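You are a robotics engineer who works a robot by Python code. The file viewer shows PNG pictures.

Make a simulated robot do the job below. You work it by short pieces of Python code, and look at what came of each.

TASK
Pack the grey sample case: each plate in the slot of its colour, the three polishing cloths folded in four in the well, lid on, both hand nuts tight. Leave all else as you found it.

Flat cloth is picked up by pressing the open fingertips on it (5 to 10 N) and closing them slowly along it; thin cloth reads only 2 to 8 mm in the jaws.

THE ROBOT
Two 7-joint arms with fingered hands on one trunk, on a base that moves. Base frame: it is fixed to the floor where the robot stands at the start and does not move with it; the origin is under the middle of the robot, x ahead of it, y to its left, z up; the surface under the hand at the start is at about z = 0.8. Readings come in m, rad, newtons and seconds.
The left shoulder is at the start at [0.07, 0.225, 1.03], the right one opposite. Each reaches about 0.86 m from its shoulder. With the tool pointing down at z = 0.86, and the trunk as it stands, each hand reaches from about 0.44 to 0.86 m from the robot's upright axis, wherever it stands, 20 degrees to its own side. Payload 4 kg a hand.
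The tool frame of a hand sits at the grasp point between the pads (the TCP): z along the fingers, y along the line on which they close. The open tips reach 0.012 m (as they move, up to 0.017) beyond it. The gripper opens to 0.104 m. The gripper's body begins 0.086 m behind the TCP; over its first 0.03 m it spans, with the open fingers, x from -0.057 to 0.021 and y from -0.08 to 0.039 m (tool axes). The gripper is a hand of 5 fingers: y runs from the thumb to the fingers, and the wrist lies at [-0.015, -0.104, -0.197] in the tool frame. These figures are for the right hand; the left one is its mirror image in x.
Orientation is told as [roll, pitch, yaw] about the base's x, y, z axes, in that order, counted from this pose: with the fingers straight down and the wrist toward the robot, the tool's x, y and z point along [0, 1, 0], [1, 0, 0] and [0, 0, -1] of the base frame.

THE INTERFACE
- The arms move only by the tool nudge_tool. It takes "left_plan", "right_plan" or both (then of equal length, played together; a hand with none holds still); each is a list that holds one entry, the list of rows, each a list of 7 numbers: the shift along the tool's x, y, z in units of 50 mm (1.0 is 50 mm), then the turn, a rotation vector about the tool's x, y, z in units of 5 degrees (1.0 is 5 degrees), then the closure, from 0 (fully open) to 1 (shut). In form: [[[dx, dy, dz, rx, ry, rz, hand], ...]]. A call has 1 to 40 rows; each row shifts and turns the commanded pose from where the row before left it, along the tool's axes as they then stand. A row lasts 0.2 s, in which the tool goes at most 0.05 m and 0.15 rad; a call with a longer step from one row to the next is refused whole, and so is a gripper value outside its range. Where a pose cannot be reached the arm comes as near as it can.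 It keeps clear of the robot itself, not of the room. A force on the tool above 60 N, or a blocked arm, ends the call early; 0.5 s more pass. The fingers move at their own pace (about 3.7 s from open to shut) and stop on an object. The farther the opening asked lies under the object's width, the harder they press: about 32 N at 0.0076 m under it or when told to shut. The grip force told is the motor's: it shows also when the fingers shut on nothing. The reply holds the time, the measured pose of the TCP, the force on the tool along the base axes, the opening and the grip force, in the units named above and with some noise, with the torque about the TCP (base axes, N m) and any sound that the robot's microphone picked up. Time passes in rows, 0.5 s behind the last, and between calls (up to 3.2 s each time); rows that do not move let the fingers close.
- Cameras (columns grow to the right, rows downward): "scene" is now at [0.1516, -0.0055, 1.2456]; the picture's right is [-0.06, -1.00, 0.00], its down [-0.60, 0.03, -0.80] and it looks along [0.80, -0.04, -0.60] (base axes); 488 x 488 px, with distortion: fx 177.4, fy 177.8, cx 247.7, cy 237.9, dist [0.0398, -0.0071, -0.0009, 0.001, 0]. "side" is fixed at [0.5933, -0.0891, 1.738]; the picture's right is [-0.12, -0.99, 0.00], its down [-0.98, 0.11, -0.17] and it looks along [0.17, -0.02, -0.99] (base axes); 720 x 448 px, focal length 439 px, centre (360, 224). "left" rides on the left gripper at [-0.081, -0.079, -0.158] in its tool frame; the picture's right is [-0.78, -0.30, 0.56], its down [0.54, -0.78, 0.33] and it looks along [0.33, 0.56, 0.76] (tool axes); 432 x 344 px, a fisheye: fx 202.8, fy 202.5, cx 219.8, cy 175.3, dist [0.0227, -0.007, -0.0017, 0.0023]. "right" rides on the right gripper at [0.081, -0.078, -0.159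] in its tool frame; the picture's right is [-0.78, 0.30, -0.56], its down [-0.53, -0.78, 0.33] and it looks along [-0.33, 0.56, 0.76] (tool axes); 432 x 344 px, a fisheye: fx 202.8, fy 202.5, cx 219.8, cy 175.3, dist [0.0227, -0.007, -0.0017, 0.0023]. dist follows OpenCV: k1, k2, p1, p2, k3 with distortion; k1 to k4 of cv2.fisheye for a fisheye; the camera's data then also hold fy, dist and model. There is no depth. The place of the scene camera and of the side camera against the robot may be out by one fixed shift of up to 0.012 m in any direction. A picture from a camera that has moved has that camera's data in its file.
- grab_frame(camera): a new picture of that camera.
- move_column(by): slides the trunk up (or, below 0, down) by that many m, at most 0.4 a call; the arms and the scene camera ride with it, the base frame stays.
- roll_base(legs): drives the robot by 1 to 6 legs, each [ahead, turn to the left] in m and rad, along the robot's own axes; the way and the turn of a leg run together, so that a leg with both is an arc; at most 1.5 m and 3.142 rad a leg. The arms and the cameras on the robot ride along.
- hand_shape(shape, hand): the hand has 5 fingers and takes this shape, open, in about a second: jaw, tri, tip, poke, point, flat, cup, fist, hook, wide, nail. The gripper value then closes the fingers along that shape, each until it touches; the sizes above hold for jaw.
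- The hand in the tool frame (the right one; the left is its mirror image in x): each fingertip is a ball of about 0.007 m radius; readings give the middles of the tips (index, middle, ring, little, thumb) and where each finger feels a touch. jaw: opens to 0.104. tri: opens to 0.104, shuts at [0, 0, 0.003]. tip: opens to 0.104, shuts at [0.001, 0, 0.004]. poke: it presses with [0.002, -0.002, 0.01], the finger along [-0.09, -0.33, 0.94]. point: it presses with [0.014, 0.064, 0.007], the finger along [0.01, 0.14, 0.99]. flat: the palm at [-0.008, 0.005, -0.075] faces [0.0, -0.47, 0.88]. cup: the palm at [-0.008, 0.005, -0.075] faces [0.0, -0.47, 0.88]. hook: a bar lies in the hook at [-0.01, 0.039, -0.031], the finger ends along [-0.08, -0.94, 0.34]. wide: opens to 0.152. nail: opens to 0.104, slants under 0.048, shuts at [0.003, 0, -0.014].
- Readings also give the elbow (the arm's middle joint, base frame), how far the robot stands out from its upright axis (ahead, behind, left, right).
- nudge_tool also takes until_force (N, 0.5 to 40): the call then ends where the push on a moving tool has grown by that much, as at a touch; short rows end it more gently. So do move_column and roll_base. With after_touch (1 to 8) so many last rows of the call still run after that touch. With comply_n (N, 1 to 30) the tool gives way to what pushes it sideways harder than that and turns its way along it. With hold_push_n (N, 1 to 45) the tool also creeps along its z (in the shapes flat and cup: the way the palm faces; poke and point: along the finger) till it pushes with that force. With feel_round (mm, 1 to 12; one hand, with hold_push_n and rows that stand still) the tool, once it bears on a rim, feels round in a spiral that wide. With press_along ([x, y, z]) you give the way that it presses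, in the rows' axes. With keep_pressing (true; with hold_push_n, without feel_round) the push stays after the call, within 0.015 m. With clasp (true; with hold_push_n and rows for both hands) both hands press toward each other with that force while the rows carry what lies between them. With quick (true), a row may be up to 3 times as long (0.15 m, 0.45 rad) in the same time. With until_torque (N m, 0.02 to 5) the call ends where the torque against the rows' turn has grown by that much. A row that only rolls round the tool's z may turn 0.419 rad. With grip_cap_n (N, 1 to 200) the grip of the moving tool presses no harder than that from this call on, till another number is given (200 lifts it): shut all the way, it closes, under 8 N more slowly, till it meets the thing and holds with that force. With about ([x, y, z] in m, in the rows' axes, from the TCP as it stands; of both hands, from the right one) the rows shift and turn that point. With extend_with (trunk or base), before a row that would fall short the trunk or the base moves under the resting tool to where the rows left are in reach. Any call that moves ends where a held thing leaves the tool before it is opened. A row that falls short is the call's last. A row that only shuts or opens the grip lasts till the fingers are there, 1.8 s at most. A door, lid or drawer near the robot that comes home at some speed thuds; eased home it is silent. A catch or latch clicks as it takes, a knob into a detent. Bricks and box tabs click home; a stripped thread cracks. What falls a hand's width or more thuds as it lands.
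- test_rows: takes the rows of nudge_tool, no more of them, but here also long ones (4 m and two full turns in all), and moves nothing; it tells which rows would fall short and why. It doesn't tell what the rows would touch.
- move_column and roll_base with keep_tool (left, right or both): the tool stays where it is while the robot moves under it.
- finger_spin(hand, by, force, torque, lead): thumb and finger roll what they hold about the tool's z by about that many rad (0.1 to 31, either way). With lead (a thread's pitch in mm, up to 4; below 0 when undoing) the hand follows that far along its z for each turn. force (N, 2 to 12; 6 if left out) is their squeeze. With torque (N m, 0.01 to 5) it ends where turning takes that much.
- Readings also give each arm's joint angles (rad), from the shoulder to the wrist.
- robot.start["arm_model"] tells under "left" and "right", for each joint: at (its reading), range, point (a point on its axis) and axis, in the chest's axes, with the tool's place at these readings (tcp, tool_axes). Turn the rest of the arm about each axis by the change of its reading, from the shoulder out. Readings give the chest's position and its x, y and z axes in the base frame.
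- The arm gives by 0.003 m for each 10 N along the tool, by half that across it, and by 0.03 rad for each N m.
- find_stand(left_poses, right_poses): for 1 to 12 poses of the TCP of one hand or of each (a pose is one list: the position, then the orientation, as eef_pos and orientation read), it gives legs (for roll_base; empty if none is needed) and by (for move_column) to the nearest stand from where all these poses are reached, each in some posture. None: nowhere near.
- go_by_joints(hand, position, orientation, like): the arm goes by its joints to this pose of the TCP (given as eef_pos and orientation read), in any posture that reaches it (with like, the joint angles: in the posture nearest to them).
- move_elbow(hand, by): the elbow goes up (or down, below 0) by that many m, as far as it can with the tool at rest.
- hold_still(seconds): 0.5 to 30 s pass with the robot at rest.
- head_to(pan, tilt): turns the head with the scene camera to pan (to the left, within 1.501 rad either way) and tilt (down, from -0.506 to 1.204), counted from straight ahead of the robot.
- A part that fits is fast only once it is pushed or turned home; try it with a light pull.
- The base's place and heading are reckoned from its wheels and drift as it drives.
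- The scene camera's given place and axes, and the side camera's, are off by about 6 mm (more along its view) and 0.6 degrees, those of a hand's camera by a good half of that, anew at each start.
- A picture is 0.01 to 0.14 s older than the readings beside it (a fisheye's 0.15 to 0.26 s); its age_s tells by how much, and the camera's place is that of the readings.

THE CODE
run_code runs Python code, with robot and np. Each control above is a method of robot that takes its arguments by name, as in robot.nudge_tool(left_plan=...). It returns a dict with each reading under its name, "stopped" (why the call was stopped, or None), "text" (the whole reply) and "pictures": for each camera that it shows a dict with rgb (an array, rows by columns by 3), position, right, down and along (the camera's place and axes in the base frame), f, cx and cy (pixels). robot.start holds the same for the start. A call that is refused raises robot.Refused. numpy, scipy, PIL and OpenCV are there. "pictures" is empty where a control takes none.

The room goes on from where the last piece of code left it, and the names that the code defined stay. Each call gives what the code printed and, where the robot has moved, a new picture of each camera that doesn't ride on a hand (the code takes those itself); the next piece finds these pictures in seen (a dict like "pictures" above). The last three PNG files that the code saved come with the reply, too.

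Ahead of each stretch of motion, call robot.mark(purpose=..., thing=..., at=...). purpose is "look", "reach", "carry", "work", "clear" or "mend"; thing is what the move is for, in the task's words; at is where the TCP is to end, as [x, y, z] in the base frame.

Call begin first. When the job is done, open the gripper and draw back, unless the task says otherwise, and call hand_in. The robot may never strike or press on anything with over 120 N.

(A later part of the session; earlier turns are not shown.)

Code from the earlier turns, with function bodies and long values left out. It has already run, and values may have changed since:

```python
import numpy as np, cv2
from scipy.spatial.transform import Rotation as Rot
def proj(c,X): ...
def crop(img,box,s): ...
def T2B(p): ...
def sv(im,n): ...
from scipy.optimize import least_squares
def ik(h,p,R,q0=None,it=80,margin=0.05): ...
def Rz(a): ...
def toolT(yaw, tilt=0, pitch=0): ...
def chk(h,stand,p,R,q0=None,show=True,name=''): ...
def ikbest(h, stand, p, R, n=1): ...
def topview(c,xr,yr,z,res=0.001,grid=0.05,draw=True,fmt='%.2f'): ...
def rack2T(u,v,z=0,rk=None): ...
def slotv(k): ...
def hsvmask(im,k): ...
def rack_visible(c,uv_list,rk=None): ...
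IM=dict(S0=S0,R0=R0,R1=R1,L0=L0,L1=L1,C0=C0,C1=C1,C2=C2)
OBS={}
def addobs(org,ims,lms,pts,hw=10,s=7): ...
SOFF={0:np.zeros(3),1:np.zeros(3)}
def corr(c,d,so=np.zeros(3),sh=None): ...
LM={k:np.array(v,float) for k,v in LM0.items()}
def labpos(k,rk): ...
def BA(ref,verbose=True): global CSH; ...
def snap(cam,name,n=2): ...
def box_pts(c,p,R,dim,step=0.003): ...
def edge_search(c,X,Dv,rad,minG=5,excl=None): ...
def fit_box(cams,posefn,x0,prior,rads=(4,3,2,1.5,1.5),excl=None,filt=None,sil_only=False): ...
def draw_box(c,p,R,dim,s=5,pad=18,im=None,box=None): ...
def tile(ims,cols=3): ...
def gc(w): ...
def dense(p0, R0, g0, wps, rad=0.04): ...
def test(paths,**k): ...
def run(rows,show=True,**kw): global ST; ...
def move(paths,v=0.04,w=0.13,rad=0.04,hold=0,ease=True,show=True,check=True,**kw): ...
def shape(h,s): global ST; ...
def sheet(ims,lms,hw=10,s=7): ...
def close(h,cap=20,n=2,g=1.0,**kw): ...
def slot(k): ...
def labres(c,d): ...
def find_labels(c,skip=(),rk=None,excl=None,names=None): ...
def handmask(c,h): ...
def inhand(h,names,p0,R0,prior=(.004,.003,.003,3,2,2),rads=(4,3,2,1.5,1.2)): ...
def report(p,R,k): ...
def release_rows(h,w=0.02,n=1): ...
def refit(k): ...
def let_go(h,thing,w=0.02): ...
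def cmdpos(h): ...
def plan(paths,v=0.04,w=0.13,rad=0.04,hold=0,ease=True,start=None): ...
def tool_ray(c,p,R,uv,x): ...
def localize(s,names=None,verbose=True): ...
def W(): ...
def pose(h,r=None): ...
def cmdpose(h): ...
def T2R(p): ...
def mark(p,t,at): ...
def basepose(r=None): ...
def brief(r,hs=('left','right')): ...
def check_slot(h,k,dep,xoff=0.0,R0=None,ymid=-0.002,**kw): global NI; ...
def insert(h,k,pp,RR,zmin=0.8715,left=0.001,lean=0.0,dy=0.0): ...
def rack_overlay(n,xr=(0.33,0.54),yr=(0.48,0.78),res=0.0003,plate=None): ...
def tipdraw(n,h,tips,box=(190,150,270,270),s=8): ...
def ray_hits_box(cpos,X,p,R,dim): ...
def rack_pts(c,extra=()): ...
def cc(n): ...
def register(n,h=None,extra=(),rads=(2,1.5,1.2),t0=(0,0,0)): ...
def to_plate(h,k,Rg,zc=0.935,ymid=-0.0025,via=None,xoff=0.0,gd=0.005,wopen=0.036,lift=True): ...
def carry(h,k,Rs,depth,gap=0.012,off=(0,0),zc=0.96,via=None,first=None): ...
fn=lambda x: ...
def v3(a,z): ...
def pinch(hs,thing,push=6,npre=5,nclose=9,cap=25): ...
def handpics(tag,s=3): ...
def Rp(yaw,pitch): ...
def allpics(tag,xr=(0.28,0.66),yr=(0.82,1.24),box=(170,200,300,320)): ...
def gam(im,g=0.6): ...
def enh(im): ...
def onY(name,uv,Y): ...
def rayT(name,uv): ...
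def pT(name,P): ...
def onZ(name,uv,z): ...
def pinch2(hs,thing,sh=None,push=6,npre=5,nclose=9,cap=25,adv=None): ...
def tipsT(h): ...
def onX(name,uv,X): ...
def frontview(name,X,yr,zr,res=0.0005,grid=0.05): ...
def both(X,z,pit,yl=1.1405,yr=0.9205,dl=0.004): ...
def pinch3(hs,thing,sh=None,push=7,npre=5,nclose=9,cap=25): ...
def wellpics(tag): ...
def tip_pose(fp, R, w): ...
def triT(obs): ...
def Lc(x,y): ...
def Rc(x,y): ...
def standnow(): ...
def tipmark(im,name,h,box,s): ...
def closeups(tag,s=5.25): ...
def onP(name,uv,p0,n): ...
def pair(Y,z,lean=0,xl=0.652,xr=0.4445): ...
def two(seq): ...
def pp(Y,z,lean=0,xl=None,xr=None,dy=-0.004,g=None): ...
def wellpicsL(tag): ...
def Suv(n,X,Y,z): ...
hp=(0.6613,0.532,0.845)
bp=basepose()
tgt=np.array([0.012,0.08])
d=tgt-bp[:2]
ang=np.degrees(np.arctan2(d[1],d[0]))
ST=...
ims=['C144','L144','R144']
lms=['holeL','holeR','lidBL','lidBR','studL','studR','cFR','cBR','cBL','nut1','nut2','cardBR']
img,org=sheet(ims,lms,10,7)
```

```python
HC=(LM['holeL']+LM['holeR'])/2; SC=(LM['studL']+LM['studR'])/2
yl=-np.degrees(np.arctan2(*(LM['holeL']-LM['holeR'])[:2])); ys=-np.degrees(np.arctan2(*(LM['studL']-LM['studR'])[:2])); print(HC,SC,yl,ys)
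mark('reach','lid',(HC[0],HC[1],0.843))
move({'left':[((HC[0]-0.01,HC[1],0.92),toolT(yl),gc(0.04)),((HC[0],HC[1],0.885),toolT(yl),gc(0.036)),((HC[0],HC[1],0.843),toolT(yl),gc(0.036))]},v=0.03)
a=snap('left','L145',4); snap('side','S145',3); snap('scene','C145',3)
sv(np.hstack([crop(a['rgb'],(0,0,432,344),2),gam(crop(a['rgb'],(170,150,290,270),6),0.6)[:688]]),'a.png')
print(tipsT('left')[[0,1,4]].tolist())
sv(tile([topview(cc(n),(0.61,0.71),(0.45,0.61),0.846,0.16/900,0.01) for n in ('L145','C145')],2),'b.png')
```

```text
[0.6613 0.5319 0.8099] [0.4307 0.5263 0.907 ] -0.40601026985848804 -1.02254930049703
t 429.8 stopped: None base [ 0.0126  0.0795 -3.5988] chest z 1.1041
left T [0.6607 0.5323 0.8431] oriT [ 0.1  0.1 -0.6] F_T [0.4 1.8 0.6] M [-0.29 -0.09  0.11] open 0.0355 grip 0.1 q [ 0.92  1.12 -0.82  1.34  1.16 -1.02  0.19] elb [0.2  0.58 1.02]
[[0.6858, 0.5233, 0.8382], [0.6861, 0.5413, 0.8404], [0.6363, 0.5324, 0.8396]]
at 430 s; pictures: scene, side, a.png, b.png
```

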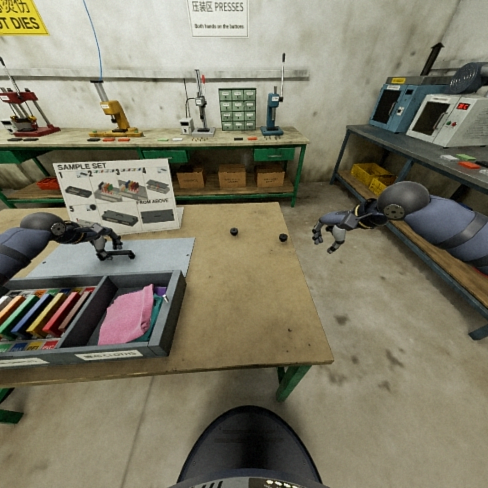

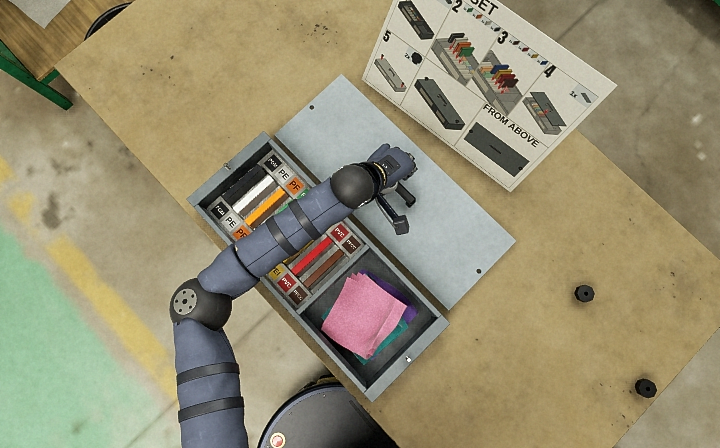

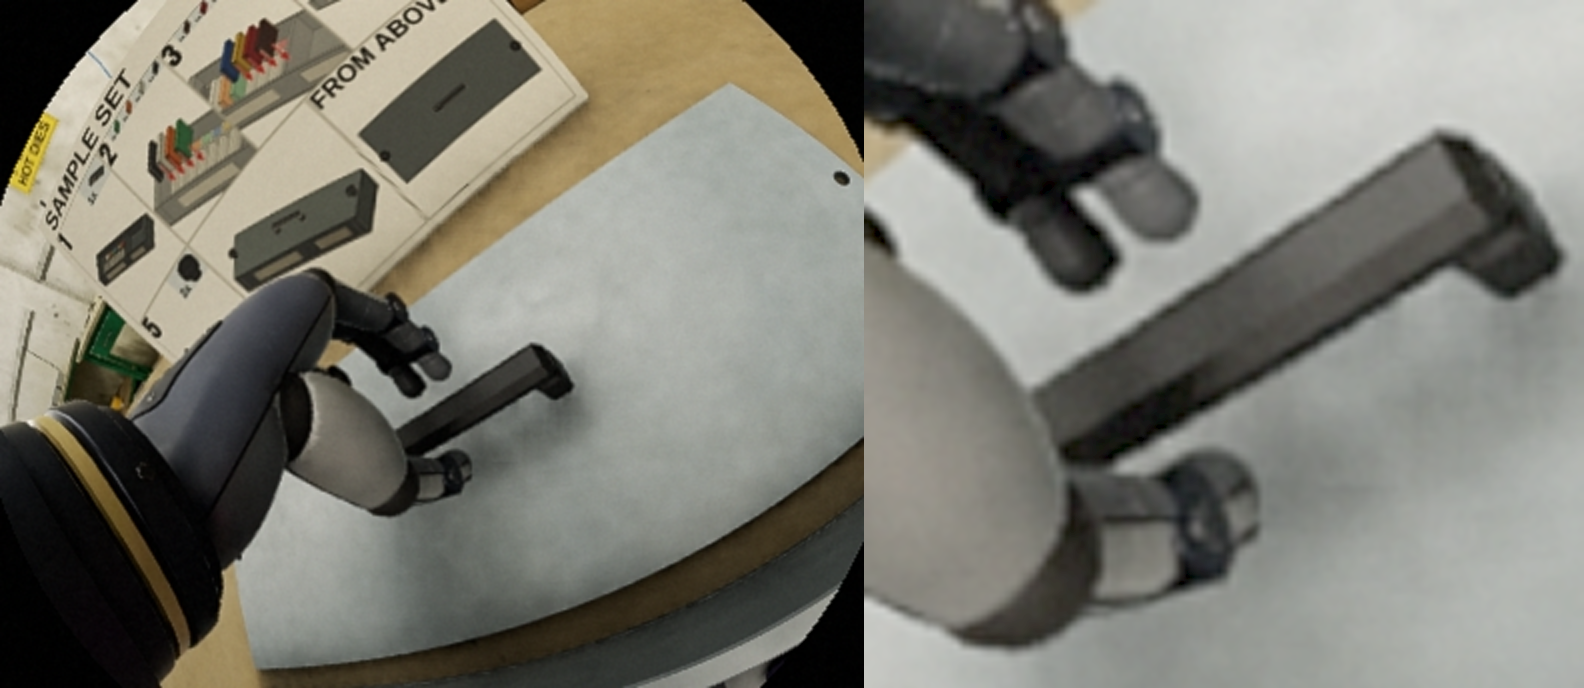

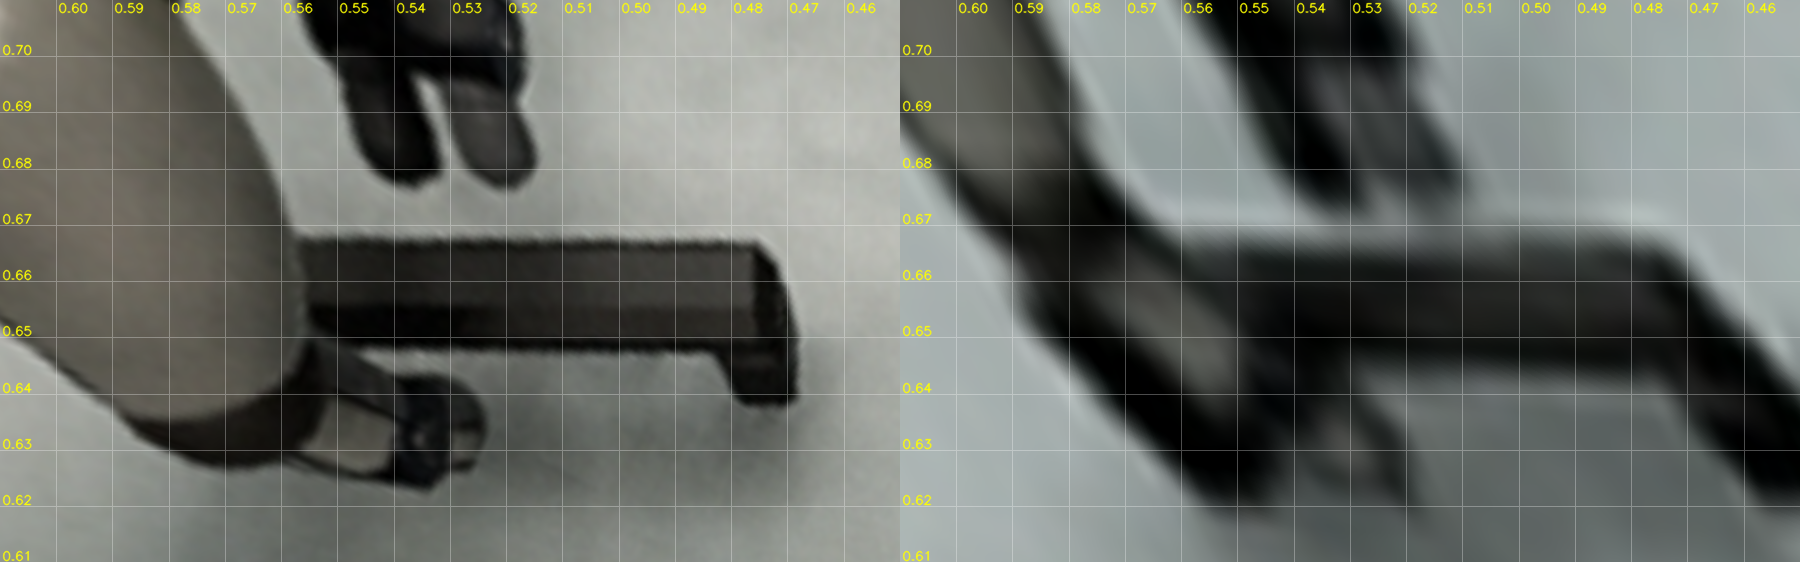

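```python
mark('reach','lid',(HC[0],HC[1],0.843))
close('left',200)
print(tipsT('left')[[0,1,4]].tolist()); print([l for l in ST['text'].split('\n') if 'touch' in l])
snap('left','L146',4); snap('side','S146',4); snap('scene','C146',3)
ims=['S146','L146','C146']; lms=['holeL','holeR','lidBL','lidBR','studL','studR']
img,org=sheet(ims,lms,10,12); sv(img,'c.png')
```

```text
t 431.8 stopped: None base [ 0.0126  0.0796 -3.5988] chest z 1.1041
left T [0.661  0.5317 0.8424] oriT [ 0.   0.2 -0.6] F_T [ 1.  -0.2  0.4] M [-0.13  0.05  0.17] open 0.0109 grip 32.3 q [ 0.92  1.11 -0.82  1.34  1.16 -1.02  0.18] elb [0.2  0.58 1.02]
  > left_mean force: [1.49, 0.39, 0.65]
  > left_touch: [[-0.003, 0.0087, 0.0033], [0.0062, 0.0095, 0.0016], -, -, [0.001, -0.0097, 0.0035]]
  > right_mean force: [0.24, -0.03, 1.07]
[[0.6726, 0.5281, 0.838], [0.6726, 0.539, 0.8391], [0.6468, 0.5334, 0.8388]]
['left_touch: [[-0.003, 0.0087, 0.0033], [0.0062, 0.0095, 0.0016], -, -, [0.001, -0.0097, 0.0035]]']
at 432 s; pictures: scene, side, c.png
```

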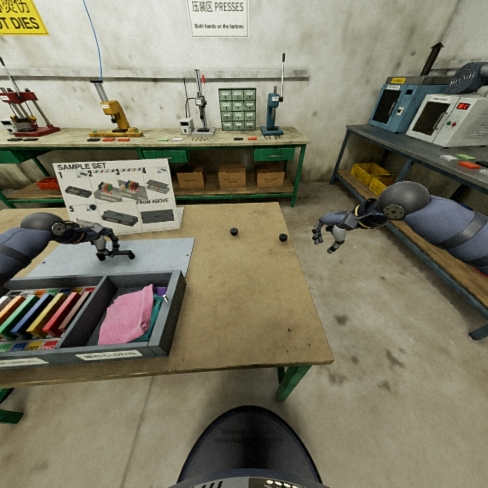

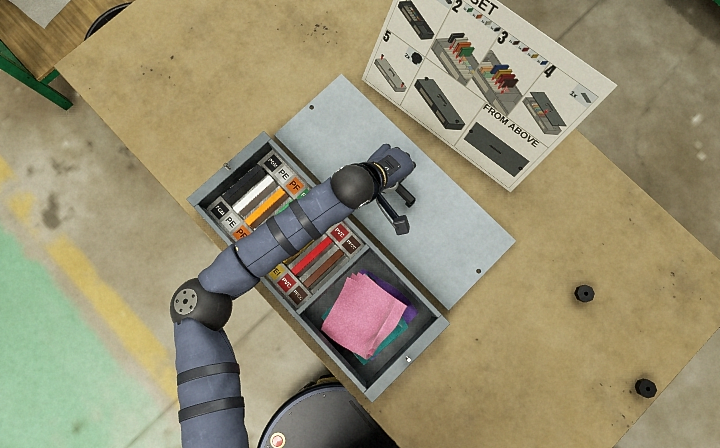

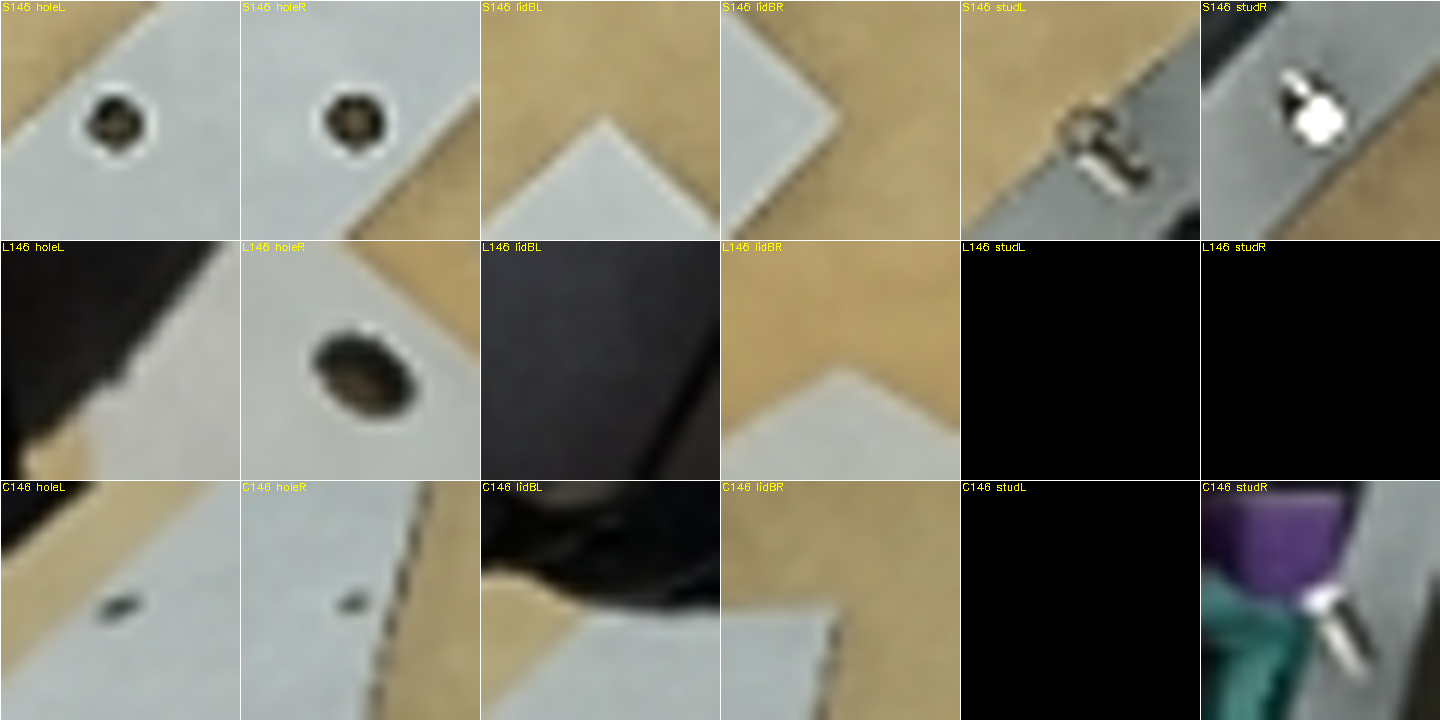

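```python
P0,R0=pose('left'); pc,Rc=cmdpose('left')
mark('carry','lid',(HC[0],HC[1],0.965))
move({'left':[((pc[0],pc[1],0.86),Rc,None),((pc[0],pc[1],0.965),Rc,None)]},v=0.012,hold=2)
print(tipsT('left')[[0,1,4]].tolist())
snap('left','L147',4); snap('side','S147',4); snap('scene','C147',3); snap('right','R147',3)
sv(np.hstack([crop(cc(n)['rgb'],(0,0,432,344),2) for n in ('L147','R147')]),'a.png')
```

```text
t 435.5 stopped: None base [ 0.0126  0.0795 -3.5988] chest z 1.1036
left T [0.661  0.5316 0.9645] oriT [ 0.1  0.2 -0.4] F_T [ 1.4 -0.  -7.5] M [0.05 0.14 0.08] open 0.0072 grip 32.0 q [ 1.18  1.11 -0.79  1.35  1.18 -1.31  0.17] elb [0.22 0.58 1.06]
  > left_mean force: [0.46, -1.32, -7.23]
  > left_touch: [[-0.0125, 0.0071, 0.0035], [0.0045, 0.0093, 0.0026], -, -, [-0.0034, -0.0101, 0.0032]]
  > right_mean force: [0.1, 0.54, 0.91]
[[0.6714, 0.5174, 0.9606], [0.6728, 0.5353, 0.9613], [0.646, 0.5288, 0.962]]
at 435 s; pictures: scene, side, a.png
```

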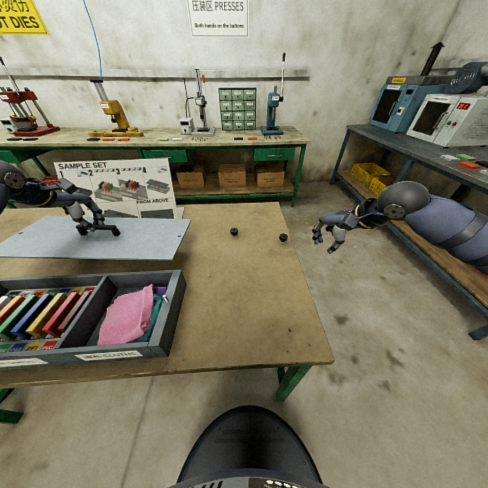

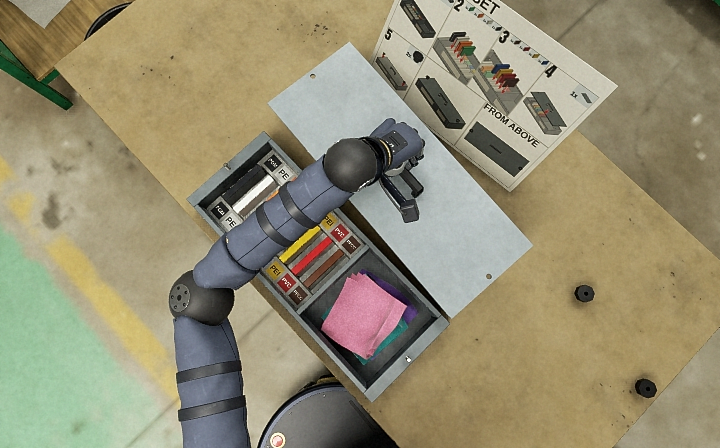

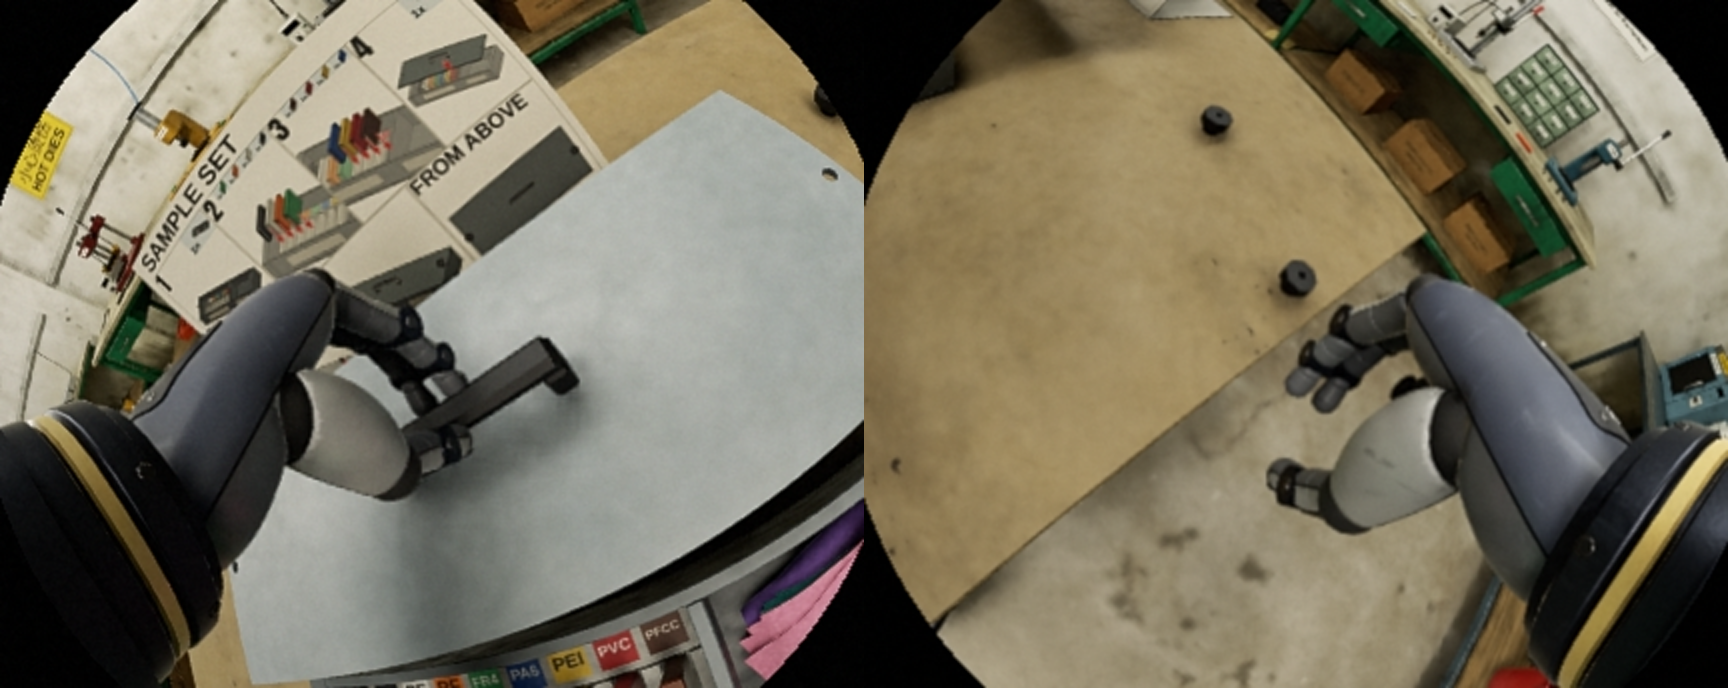

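```python
LIDM={'hL':(0,0.2582,0),'hR':(0,-0.2582,0),'BL':(0.1043,0.2703,0),'BR':(0.1043,-0.2703,0),'FL':(-0.1043,0.2703,0),'FR':(-0.1043,-0.2703,0)}
def lidR(x): return Rot.from_euler('zyx',x[3:6],degrees=True).as_matrix()
def lidpts(x): return {k:x[:3]+lidR(x)@np.array(v) for k,v in LIDM.items()}
def setlid(x):
    for k,v in lidpts(x).items(): LM['l'+k]=v
def fitlid(names,x0,wts={}):
    def f(x):
        P=lidpts(x); res=[]
        for n in names:
            for k,uv in OBS.get(n,{}).items():
                if k[0]=='l' and k[1:] in P: res.append((proj(cc(n),T2B(P[k[1:]]))[0]-uv)/0.3*wts.get(n[0],1))
        return np.concatenate(res)
    sol=least_squares(f,x0,loss='soft_l1',x_scale=[.001]*3+[.2]*3); x=sol.x
    print('lid centre',x[:3],'yaw,about y,about x',x[3:].round(2),'rms',round(float(np.sqrt(np.mean(sol.fun**2))*0.3),2))
    P=lidpts(x); print({k:np.round(v,4).tolist() for k,v in P.items()}); setlid(x); return x
LX=np.array([0.661,0.528,0.93,-0.4,0,0]); setlid(LX)
ims=['S147','L147','C147']; lms=['lhL','lhR','lBL','lBR','lFL','lFR']
img,org=sheet(ims,lms,12,12); sv(img,'c.png')
```

```text
at 435 s; pictures: c.png
```

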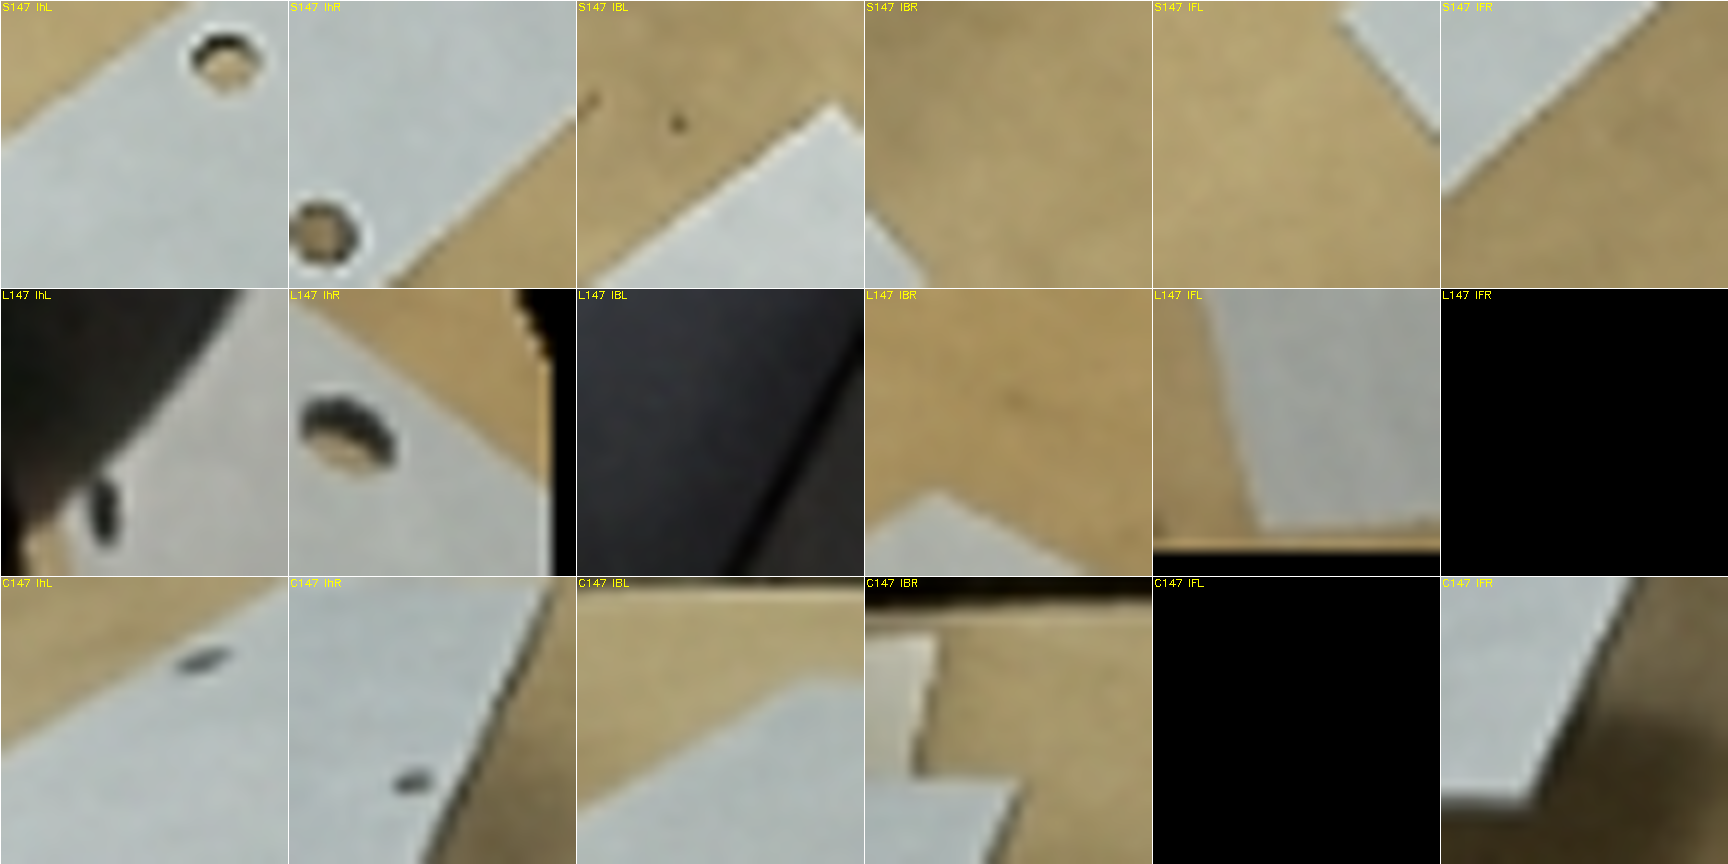

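```python
addobs(org,ims,lms,[(226,62),(325,234),(834,100),(104,513),(347,437),(937,489),(1262,529),(203,661),(412,782),(1020,779),(1529,795)],12,12)
LX=fitlid(ims,LX)
img,org=sheet(ims,lms,10,12); sv(img,'c.png')
```

```text
lid centre [0.6728 0.5298 0.923 ] yaw,about y,about x [-1.72 -1.86  1.84] rms 6.24
{'hL': [0.6805, 0.7878, 0.9315], 'hR': [0.6651, 0.2719, 0.9145], 'BL': [0.7851, 0.7966, 0.9352], 'BR': [0.7689, 0.2566, 0.9174], 'FL': [0.5767, 0.8031, 0.9287], 'FR': [0.5605, 0.263, 0.9108]}
at 435 s; pictures: c.png
```

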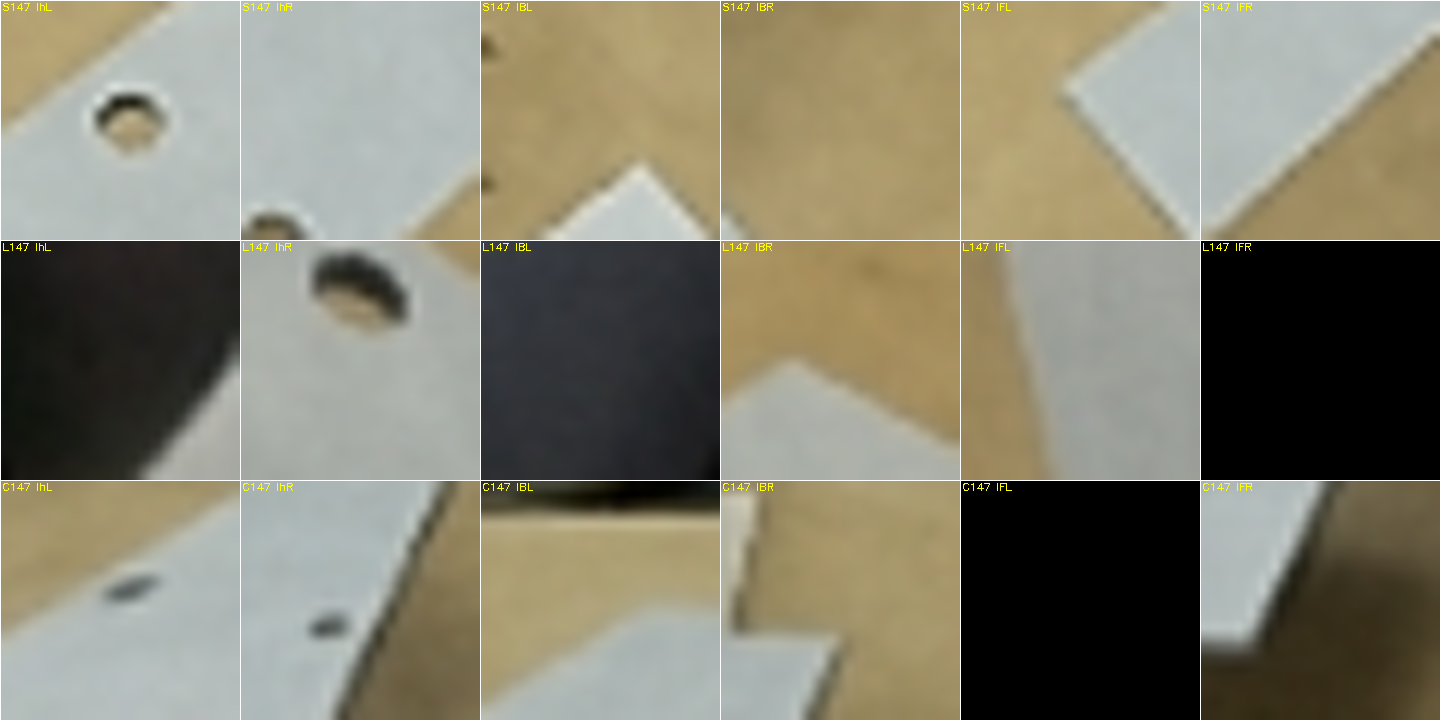

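```python
fr=[]
for i in range(6):
    r=robot.grab_frame(camera='side'); 
    p_=r['pictures']['side']; fr.append(p_['rgb']); print(r.get('clock'),p_.get('age_s'))
sv(np.vstack([np.hstack([crop(f,(295,55,335,95),7) for f in fr]),np.hstack([crop(f,(470,255,510,295),7) for f in fr])]),'a.png')
for n in ims:
    P=lidpts(LX); print(n,{k:np.round(uv-proj(cc(n),T2B(P[k[1:]]))[0],1).tolist() for k,uv in OBS[n].items()})
```

```text
None 0.04
None 0.04
None 0.04
None 0.04
None 0.04
None 0.04
S147 {'lhL': [0.7, -0.1], 'lhR': [-7.2, 10.3], 'lBL': [3.1, 2.9]}
L147 {'lhL': [-0.7, 15.7], 'lhR': [-0.3, -5.8], 'lBR': [-4.3, -0.1], 'lFL': [0.1, 17.9]}
C147 {'lhL': [0.6, -0.7], 'lhR': [-2.5, 2.5], 'lBR': [0.0, 2.8], 'lFR': [-5.5, 3.3]}
at 435 s; pictures: a.png
```

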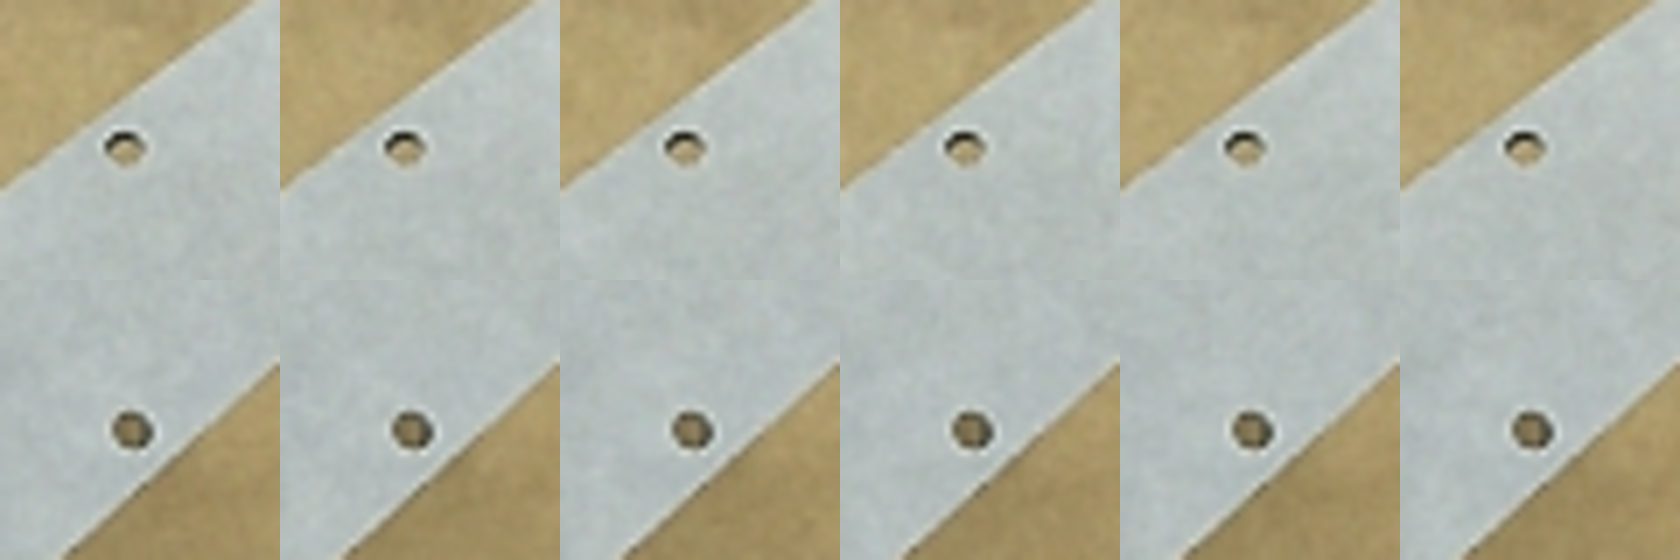

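```python
def fitlid(names,x0,wts={},show=True):
    def f(x):
        P=lidpts(x); res=[]
        for n in names:
            for k,uv in OBS.get(n,{}).items():
                if k[0]=='l' and k[1:] in P: res.append((proj(cc(n),T2B(P[k[1:]]))[0]-uv)/0.3*wts.get(n[0],1))
        return np.concatenate(res)
    sol=least_squares(f,x0,method='lm'); x=sol.x
    print('lid centre',x[:3],'yaw,about y,about x',x[3:].round(2),'rms',round(float(np.sqrt(np.mean(sol.fun**2))*0.3),2))
    P=lidpts(x); print({k:np.round(v,4).tolist() for k,v in P.items()}); setlid(x)
    if show:
        for n in names: print(n,{k:np.round(uv-proj(cc(n),T2B(P[k[1:]]))[0],1).tolist() for k,uv in OBS.get(n,{}).items() if k[0]=='l' and k[1:] in P})
    return x
LX=fitlid(ims,LX)
img,org=sheet(ims,lms,10,12); sv(img,'c.png')
```

```text
lid centre [0.6633 0.5282 0.9275] yaw,about y,about x [-0.51 -0.65  2.05] rms 5.17
{'hL': [0.6656, 0.7862, 0.9368], 'hR': [0.661, 0.2702, 0.9182], 'BL': [0.77, 0.7974, 0.9383], 'BR': [0.7652, 0.2571, 0.9189], 'FL': [0.5614, 0.7993, 0.936], 'FR': [0.5566, 0.2591, 0.9167]}
S147 {'lhL': [5.9, -4.3], 'lhR': [-7.0, 8.2], 'lBL': [8.8, -0.8]}
L147 {'lhL': [0.3, 8.3], 'lhR': [-4.0, -5.3], 'lBR': [-5.8, -0.6], 'lFL': [0.7, 9.3]}
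C147 {'lhL': [5.6, -2.4], 'lhR': [-2.4, 2.6], 'lBR': [0.4, 2.6], 'lFR': [-6.0, 3.7]}
at 435 s; pictures: c.png
```

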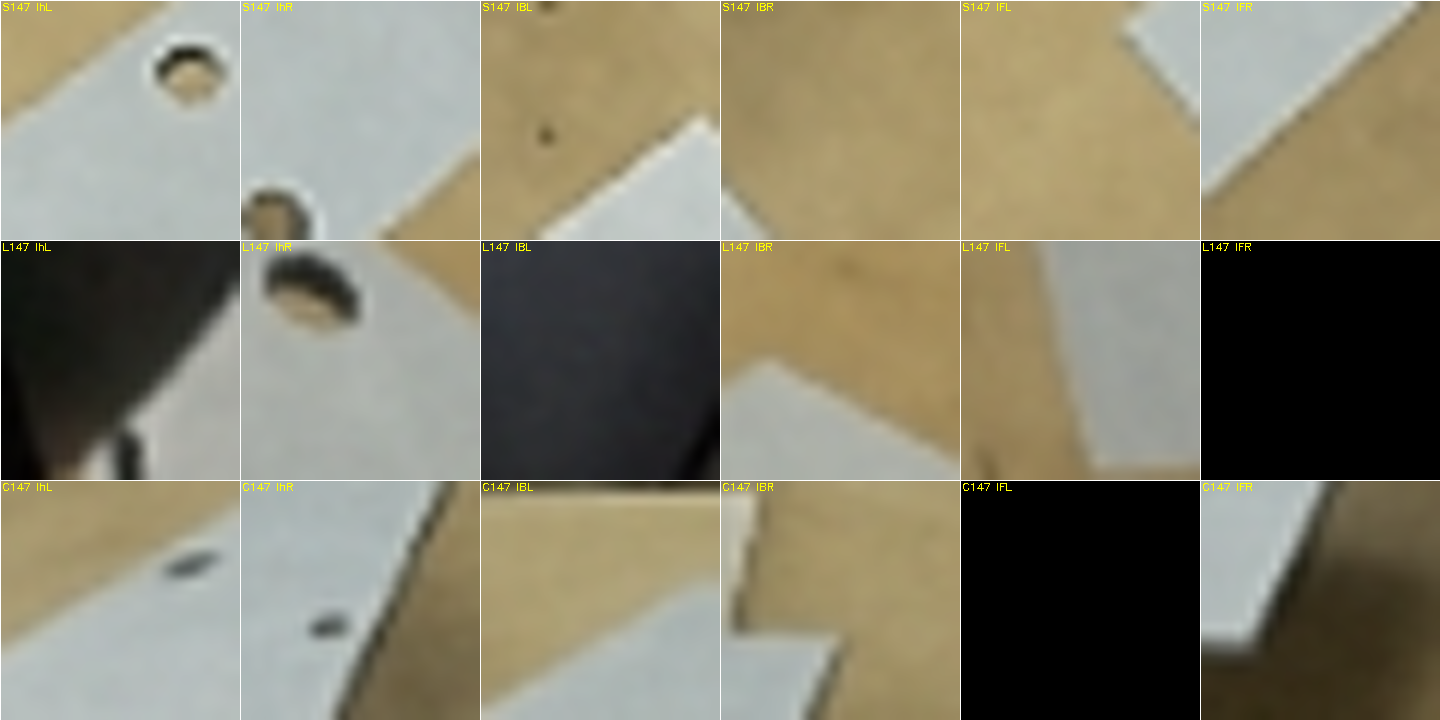

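```python
fs=[];fl=[]
for i in range(4):
    ST=robot.hold_still(seconds=0.5)
    s_=robot.grab_frame(camera='side')['pictures']['side']; l_=robot.grab_frame(camera='left')['pictures']['left']
    fs.append(s_['rgb']); fl.append(l_['rgb']); print(ST['clock'],s_['age_s'],l_['age_s'],ST['left_opening'],ST['left_mean force'],ST['left_moment'],np.round(ST['left_fingertips'],4)[[0,1,4]].tolist())
sv(np.vstack([np.hstack([crop(f,(285,45,345,105),6) for f in fs]),np.hstack([crop(f,(460,245,520,305),6) for f in fs]),np.hstack([crop(f,(372,60,432,120),6) for f in fl])]),'a.png')
```

```text
436.0 0.05 0.227 0.0073 [0.89, -1.01, -7.68] [0.09, 0.04, 0.11] [[-0.0119, 0.0114, 0.005], [0.0084, 0.0131, 0.0037], [0.0007, -0.0139, 0.0027]]
436.5 0.028 0.237 0.0078 [0.88, -0.99, -7.67] [0.05, 0.1, 0.09] [[-0.0093, 0.0129, 0.0047], [0.0045, 0.0124, 0.0031], [-0.0034, -0.0141, 0.0033]]
437.0 0.038 0.248 0.0083 [0.92, -0.93, -7.67] [0.08, 0.04, 0.14] [[-0.0095, 0.0132, 0.0046], [0.0099, 0.0111, 0.0032], [-0.0034, -0.0141, 0.0033]]
437.5 0.049 0.225 0.0092 [0.84, -1.04, -7.72] [-0.01, 0.09, -0.03] [[-0.0045, 0.0127, 0.0044], [0.0092, 0.0136, 0.0036], [-0.0013, -0.0127, 0.0031]]
at 438 s; pictures: scene, side, a.png
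```

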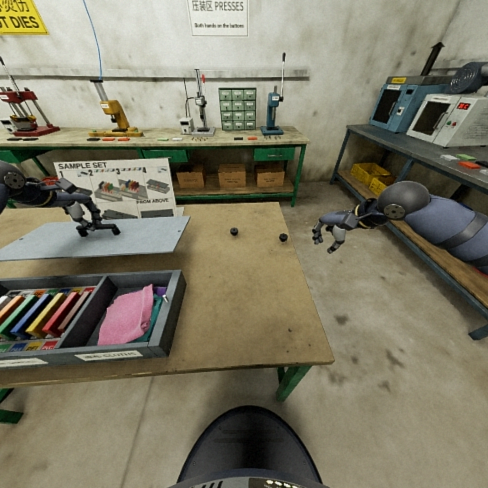

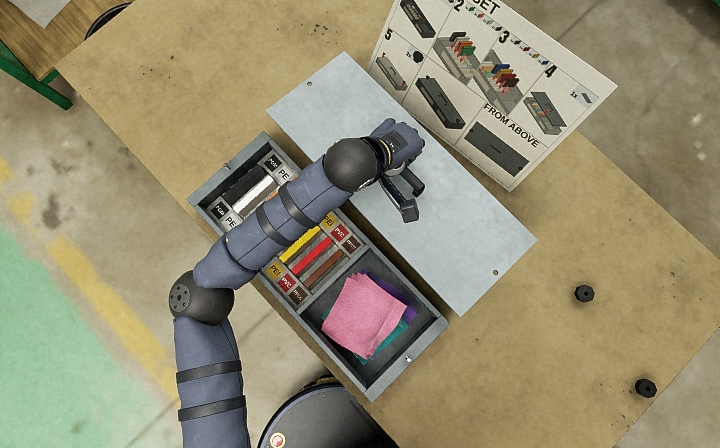

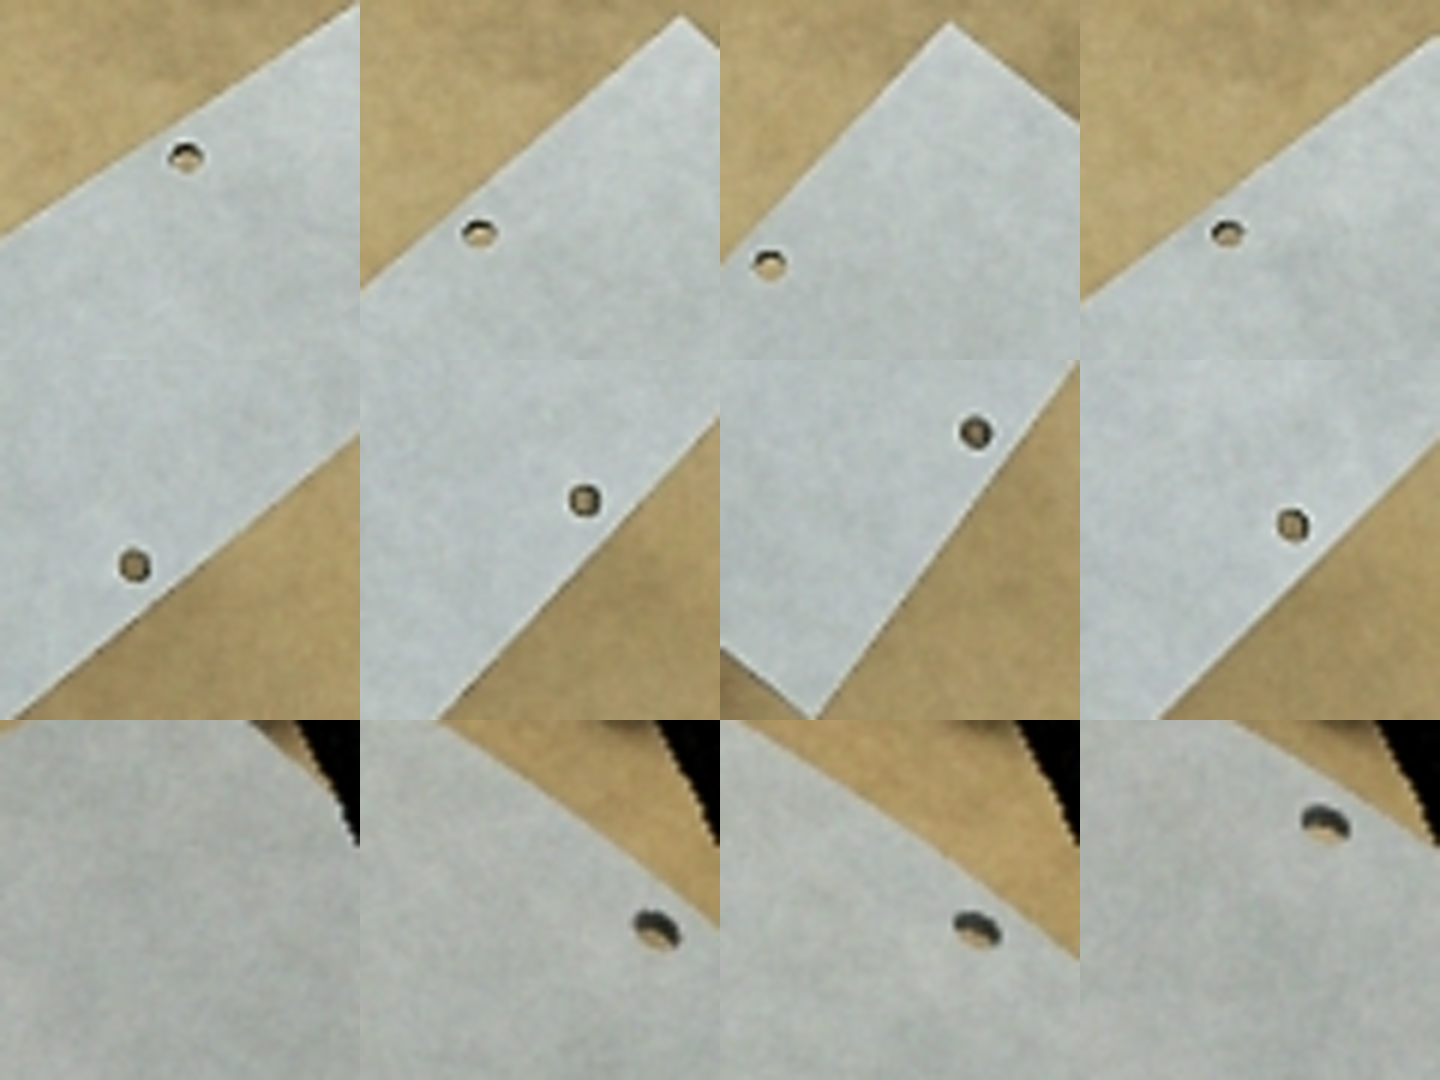

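```python
snap('left','L148',2); snap('side','S148',2); snap('scene','C148',2)
print({n:IM[n].get('age_s') for n in ('L148','S148','C148')})
setlid(np.array([0.661,0.528,0.93,-0.4,0,0]))
ims=['S148','C148']; img,org=sheet(ims,lms,18,8); sv(img,'c.png')
sv(np.hstack([gam(crop(cc(n)['rgb'],(180,150,300,260),7),0.55) for n in ('L146','L148')]),'a.png')
print(ST['text'])
```

```text
{'L148': 0.225, 'S148': 0.049, 'C148': 0.037}
clock: 437.5
left_eef_pos: [0.7999, -0.1539, 0.9645]
left_orientation: [0.002, 0.004, -0.911]
left_wrist_force: [0.1, -1.1, -7.8]
left_mean force: [0.84, -1.04, -7.72]
left_moment: [-0.01, 0.09, -0.03]
left_opening: 0.0092
left_grasp_force: 31.9
left_shape: tri
left_fingertips: [[-0.0045, 0.0127, 0.0044], [0.0092, 0.0136, 0.0036], [0.0259, -0.0042, -0.0658], [0.0372, -0.0059, -0.0698], [-0.0013, -0.0127, 0.0031]]
left_touch: [[-0.0038, 0.0098, 0.0038], [0.0095, 0.0107, 0.0044], -, -, [-0.0023, -0.0091, 0.0028]]
left_joint angles: [1.182, 1.112, -0.791, 1.349, 1.187, -1.304, 0.164]
left_elbow: [0.592, 0.185, 1.056]
right_eef_pos: [0.1623, -0.507, 0.9399]
right_orientation: [0.002, 0.002, -0.499]
right_wrist_force: [0.1, 0.6, 1.0]
right_mean force: [0.11, 0.54, 0.93]
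right_moment: [-0.21, -0.03, -0.13]
right_opening: 0.0291
right_grasp_force: 0.1
right_shape: tri
right_fingertips: [[0.0076, 0.022, 0.0037], [-0.0092, 0.0222, 0.0038], [-0.0249, -0.0071, -0.0552], [-0.0379, -0.0085, -0.0626], [0.0003, -0.0233, 0.0035]]
right_joint angles: [1.257, 1.056, -1.07, 1.937, 1.274, -1.23, 0.38]
right_elbow: [-0.232, -0.412, 1.058]
trunk travel left (down, up): [-0.599, 0.341]
robot x, y, heading: [0.0429, 0.0738, -0.964]
stands out: [0.67, 0.27, 0.59, 0.58]
chest position: [0.0445, 0.0738, 1.1036]
chest axes: [[0.5708, -0.8211, -0.0012], [0.8211, 0.5708, -0.0009], [0.0014, -0.0005, 1.0]]
head pan, tilt: [-0.002, 0.723]
stops so far: 2
at 438 s; pictures: c.png, a.png
```

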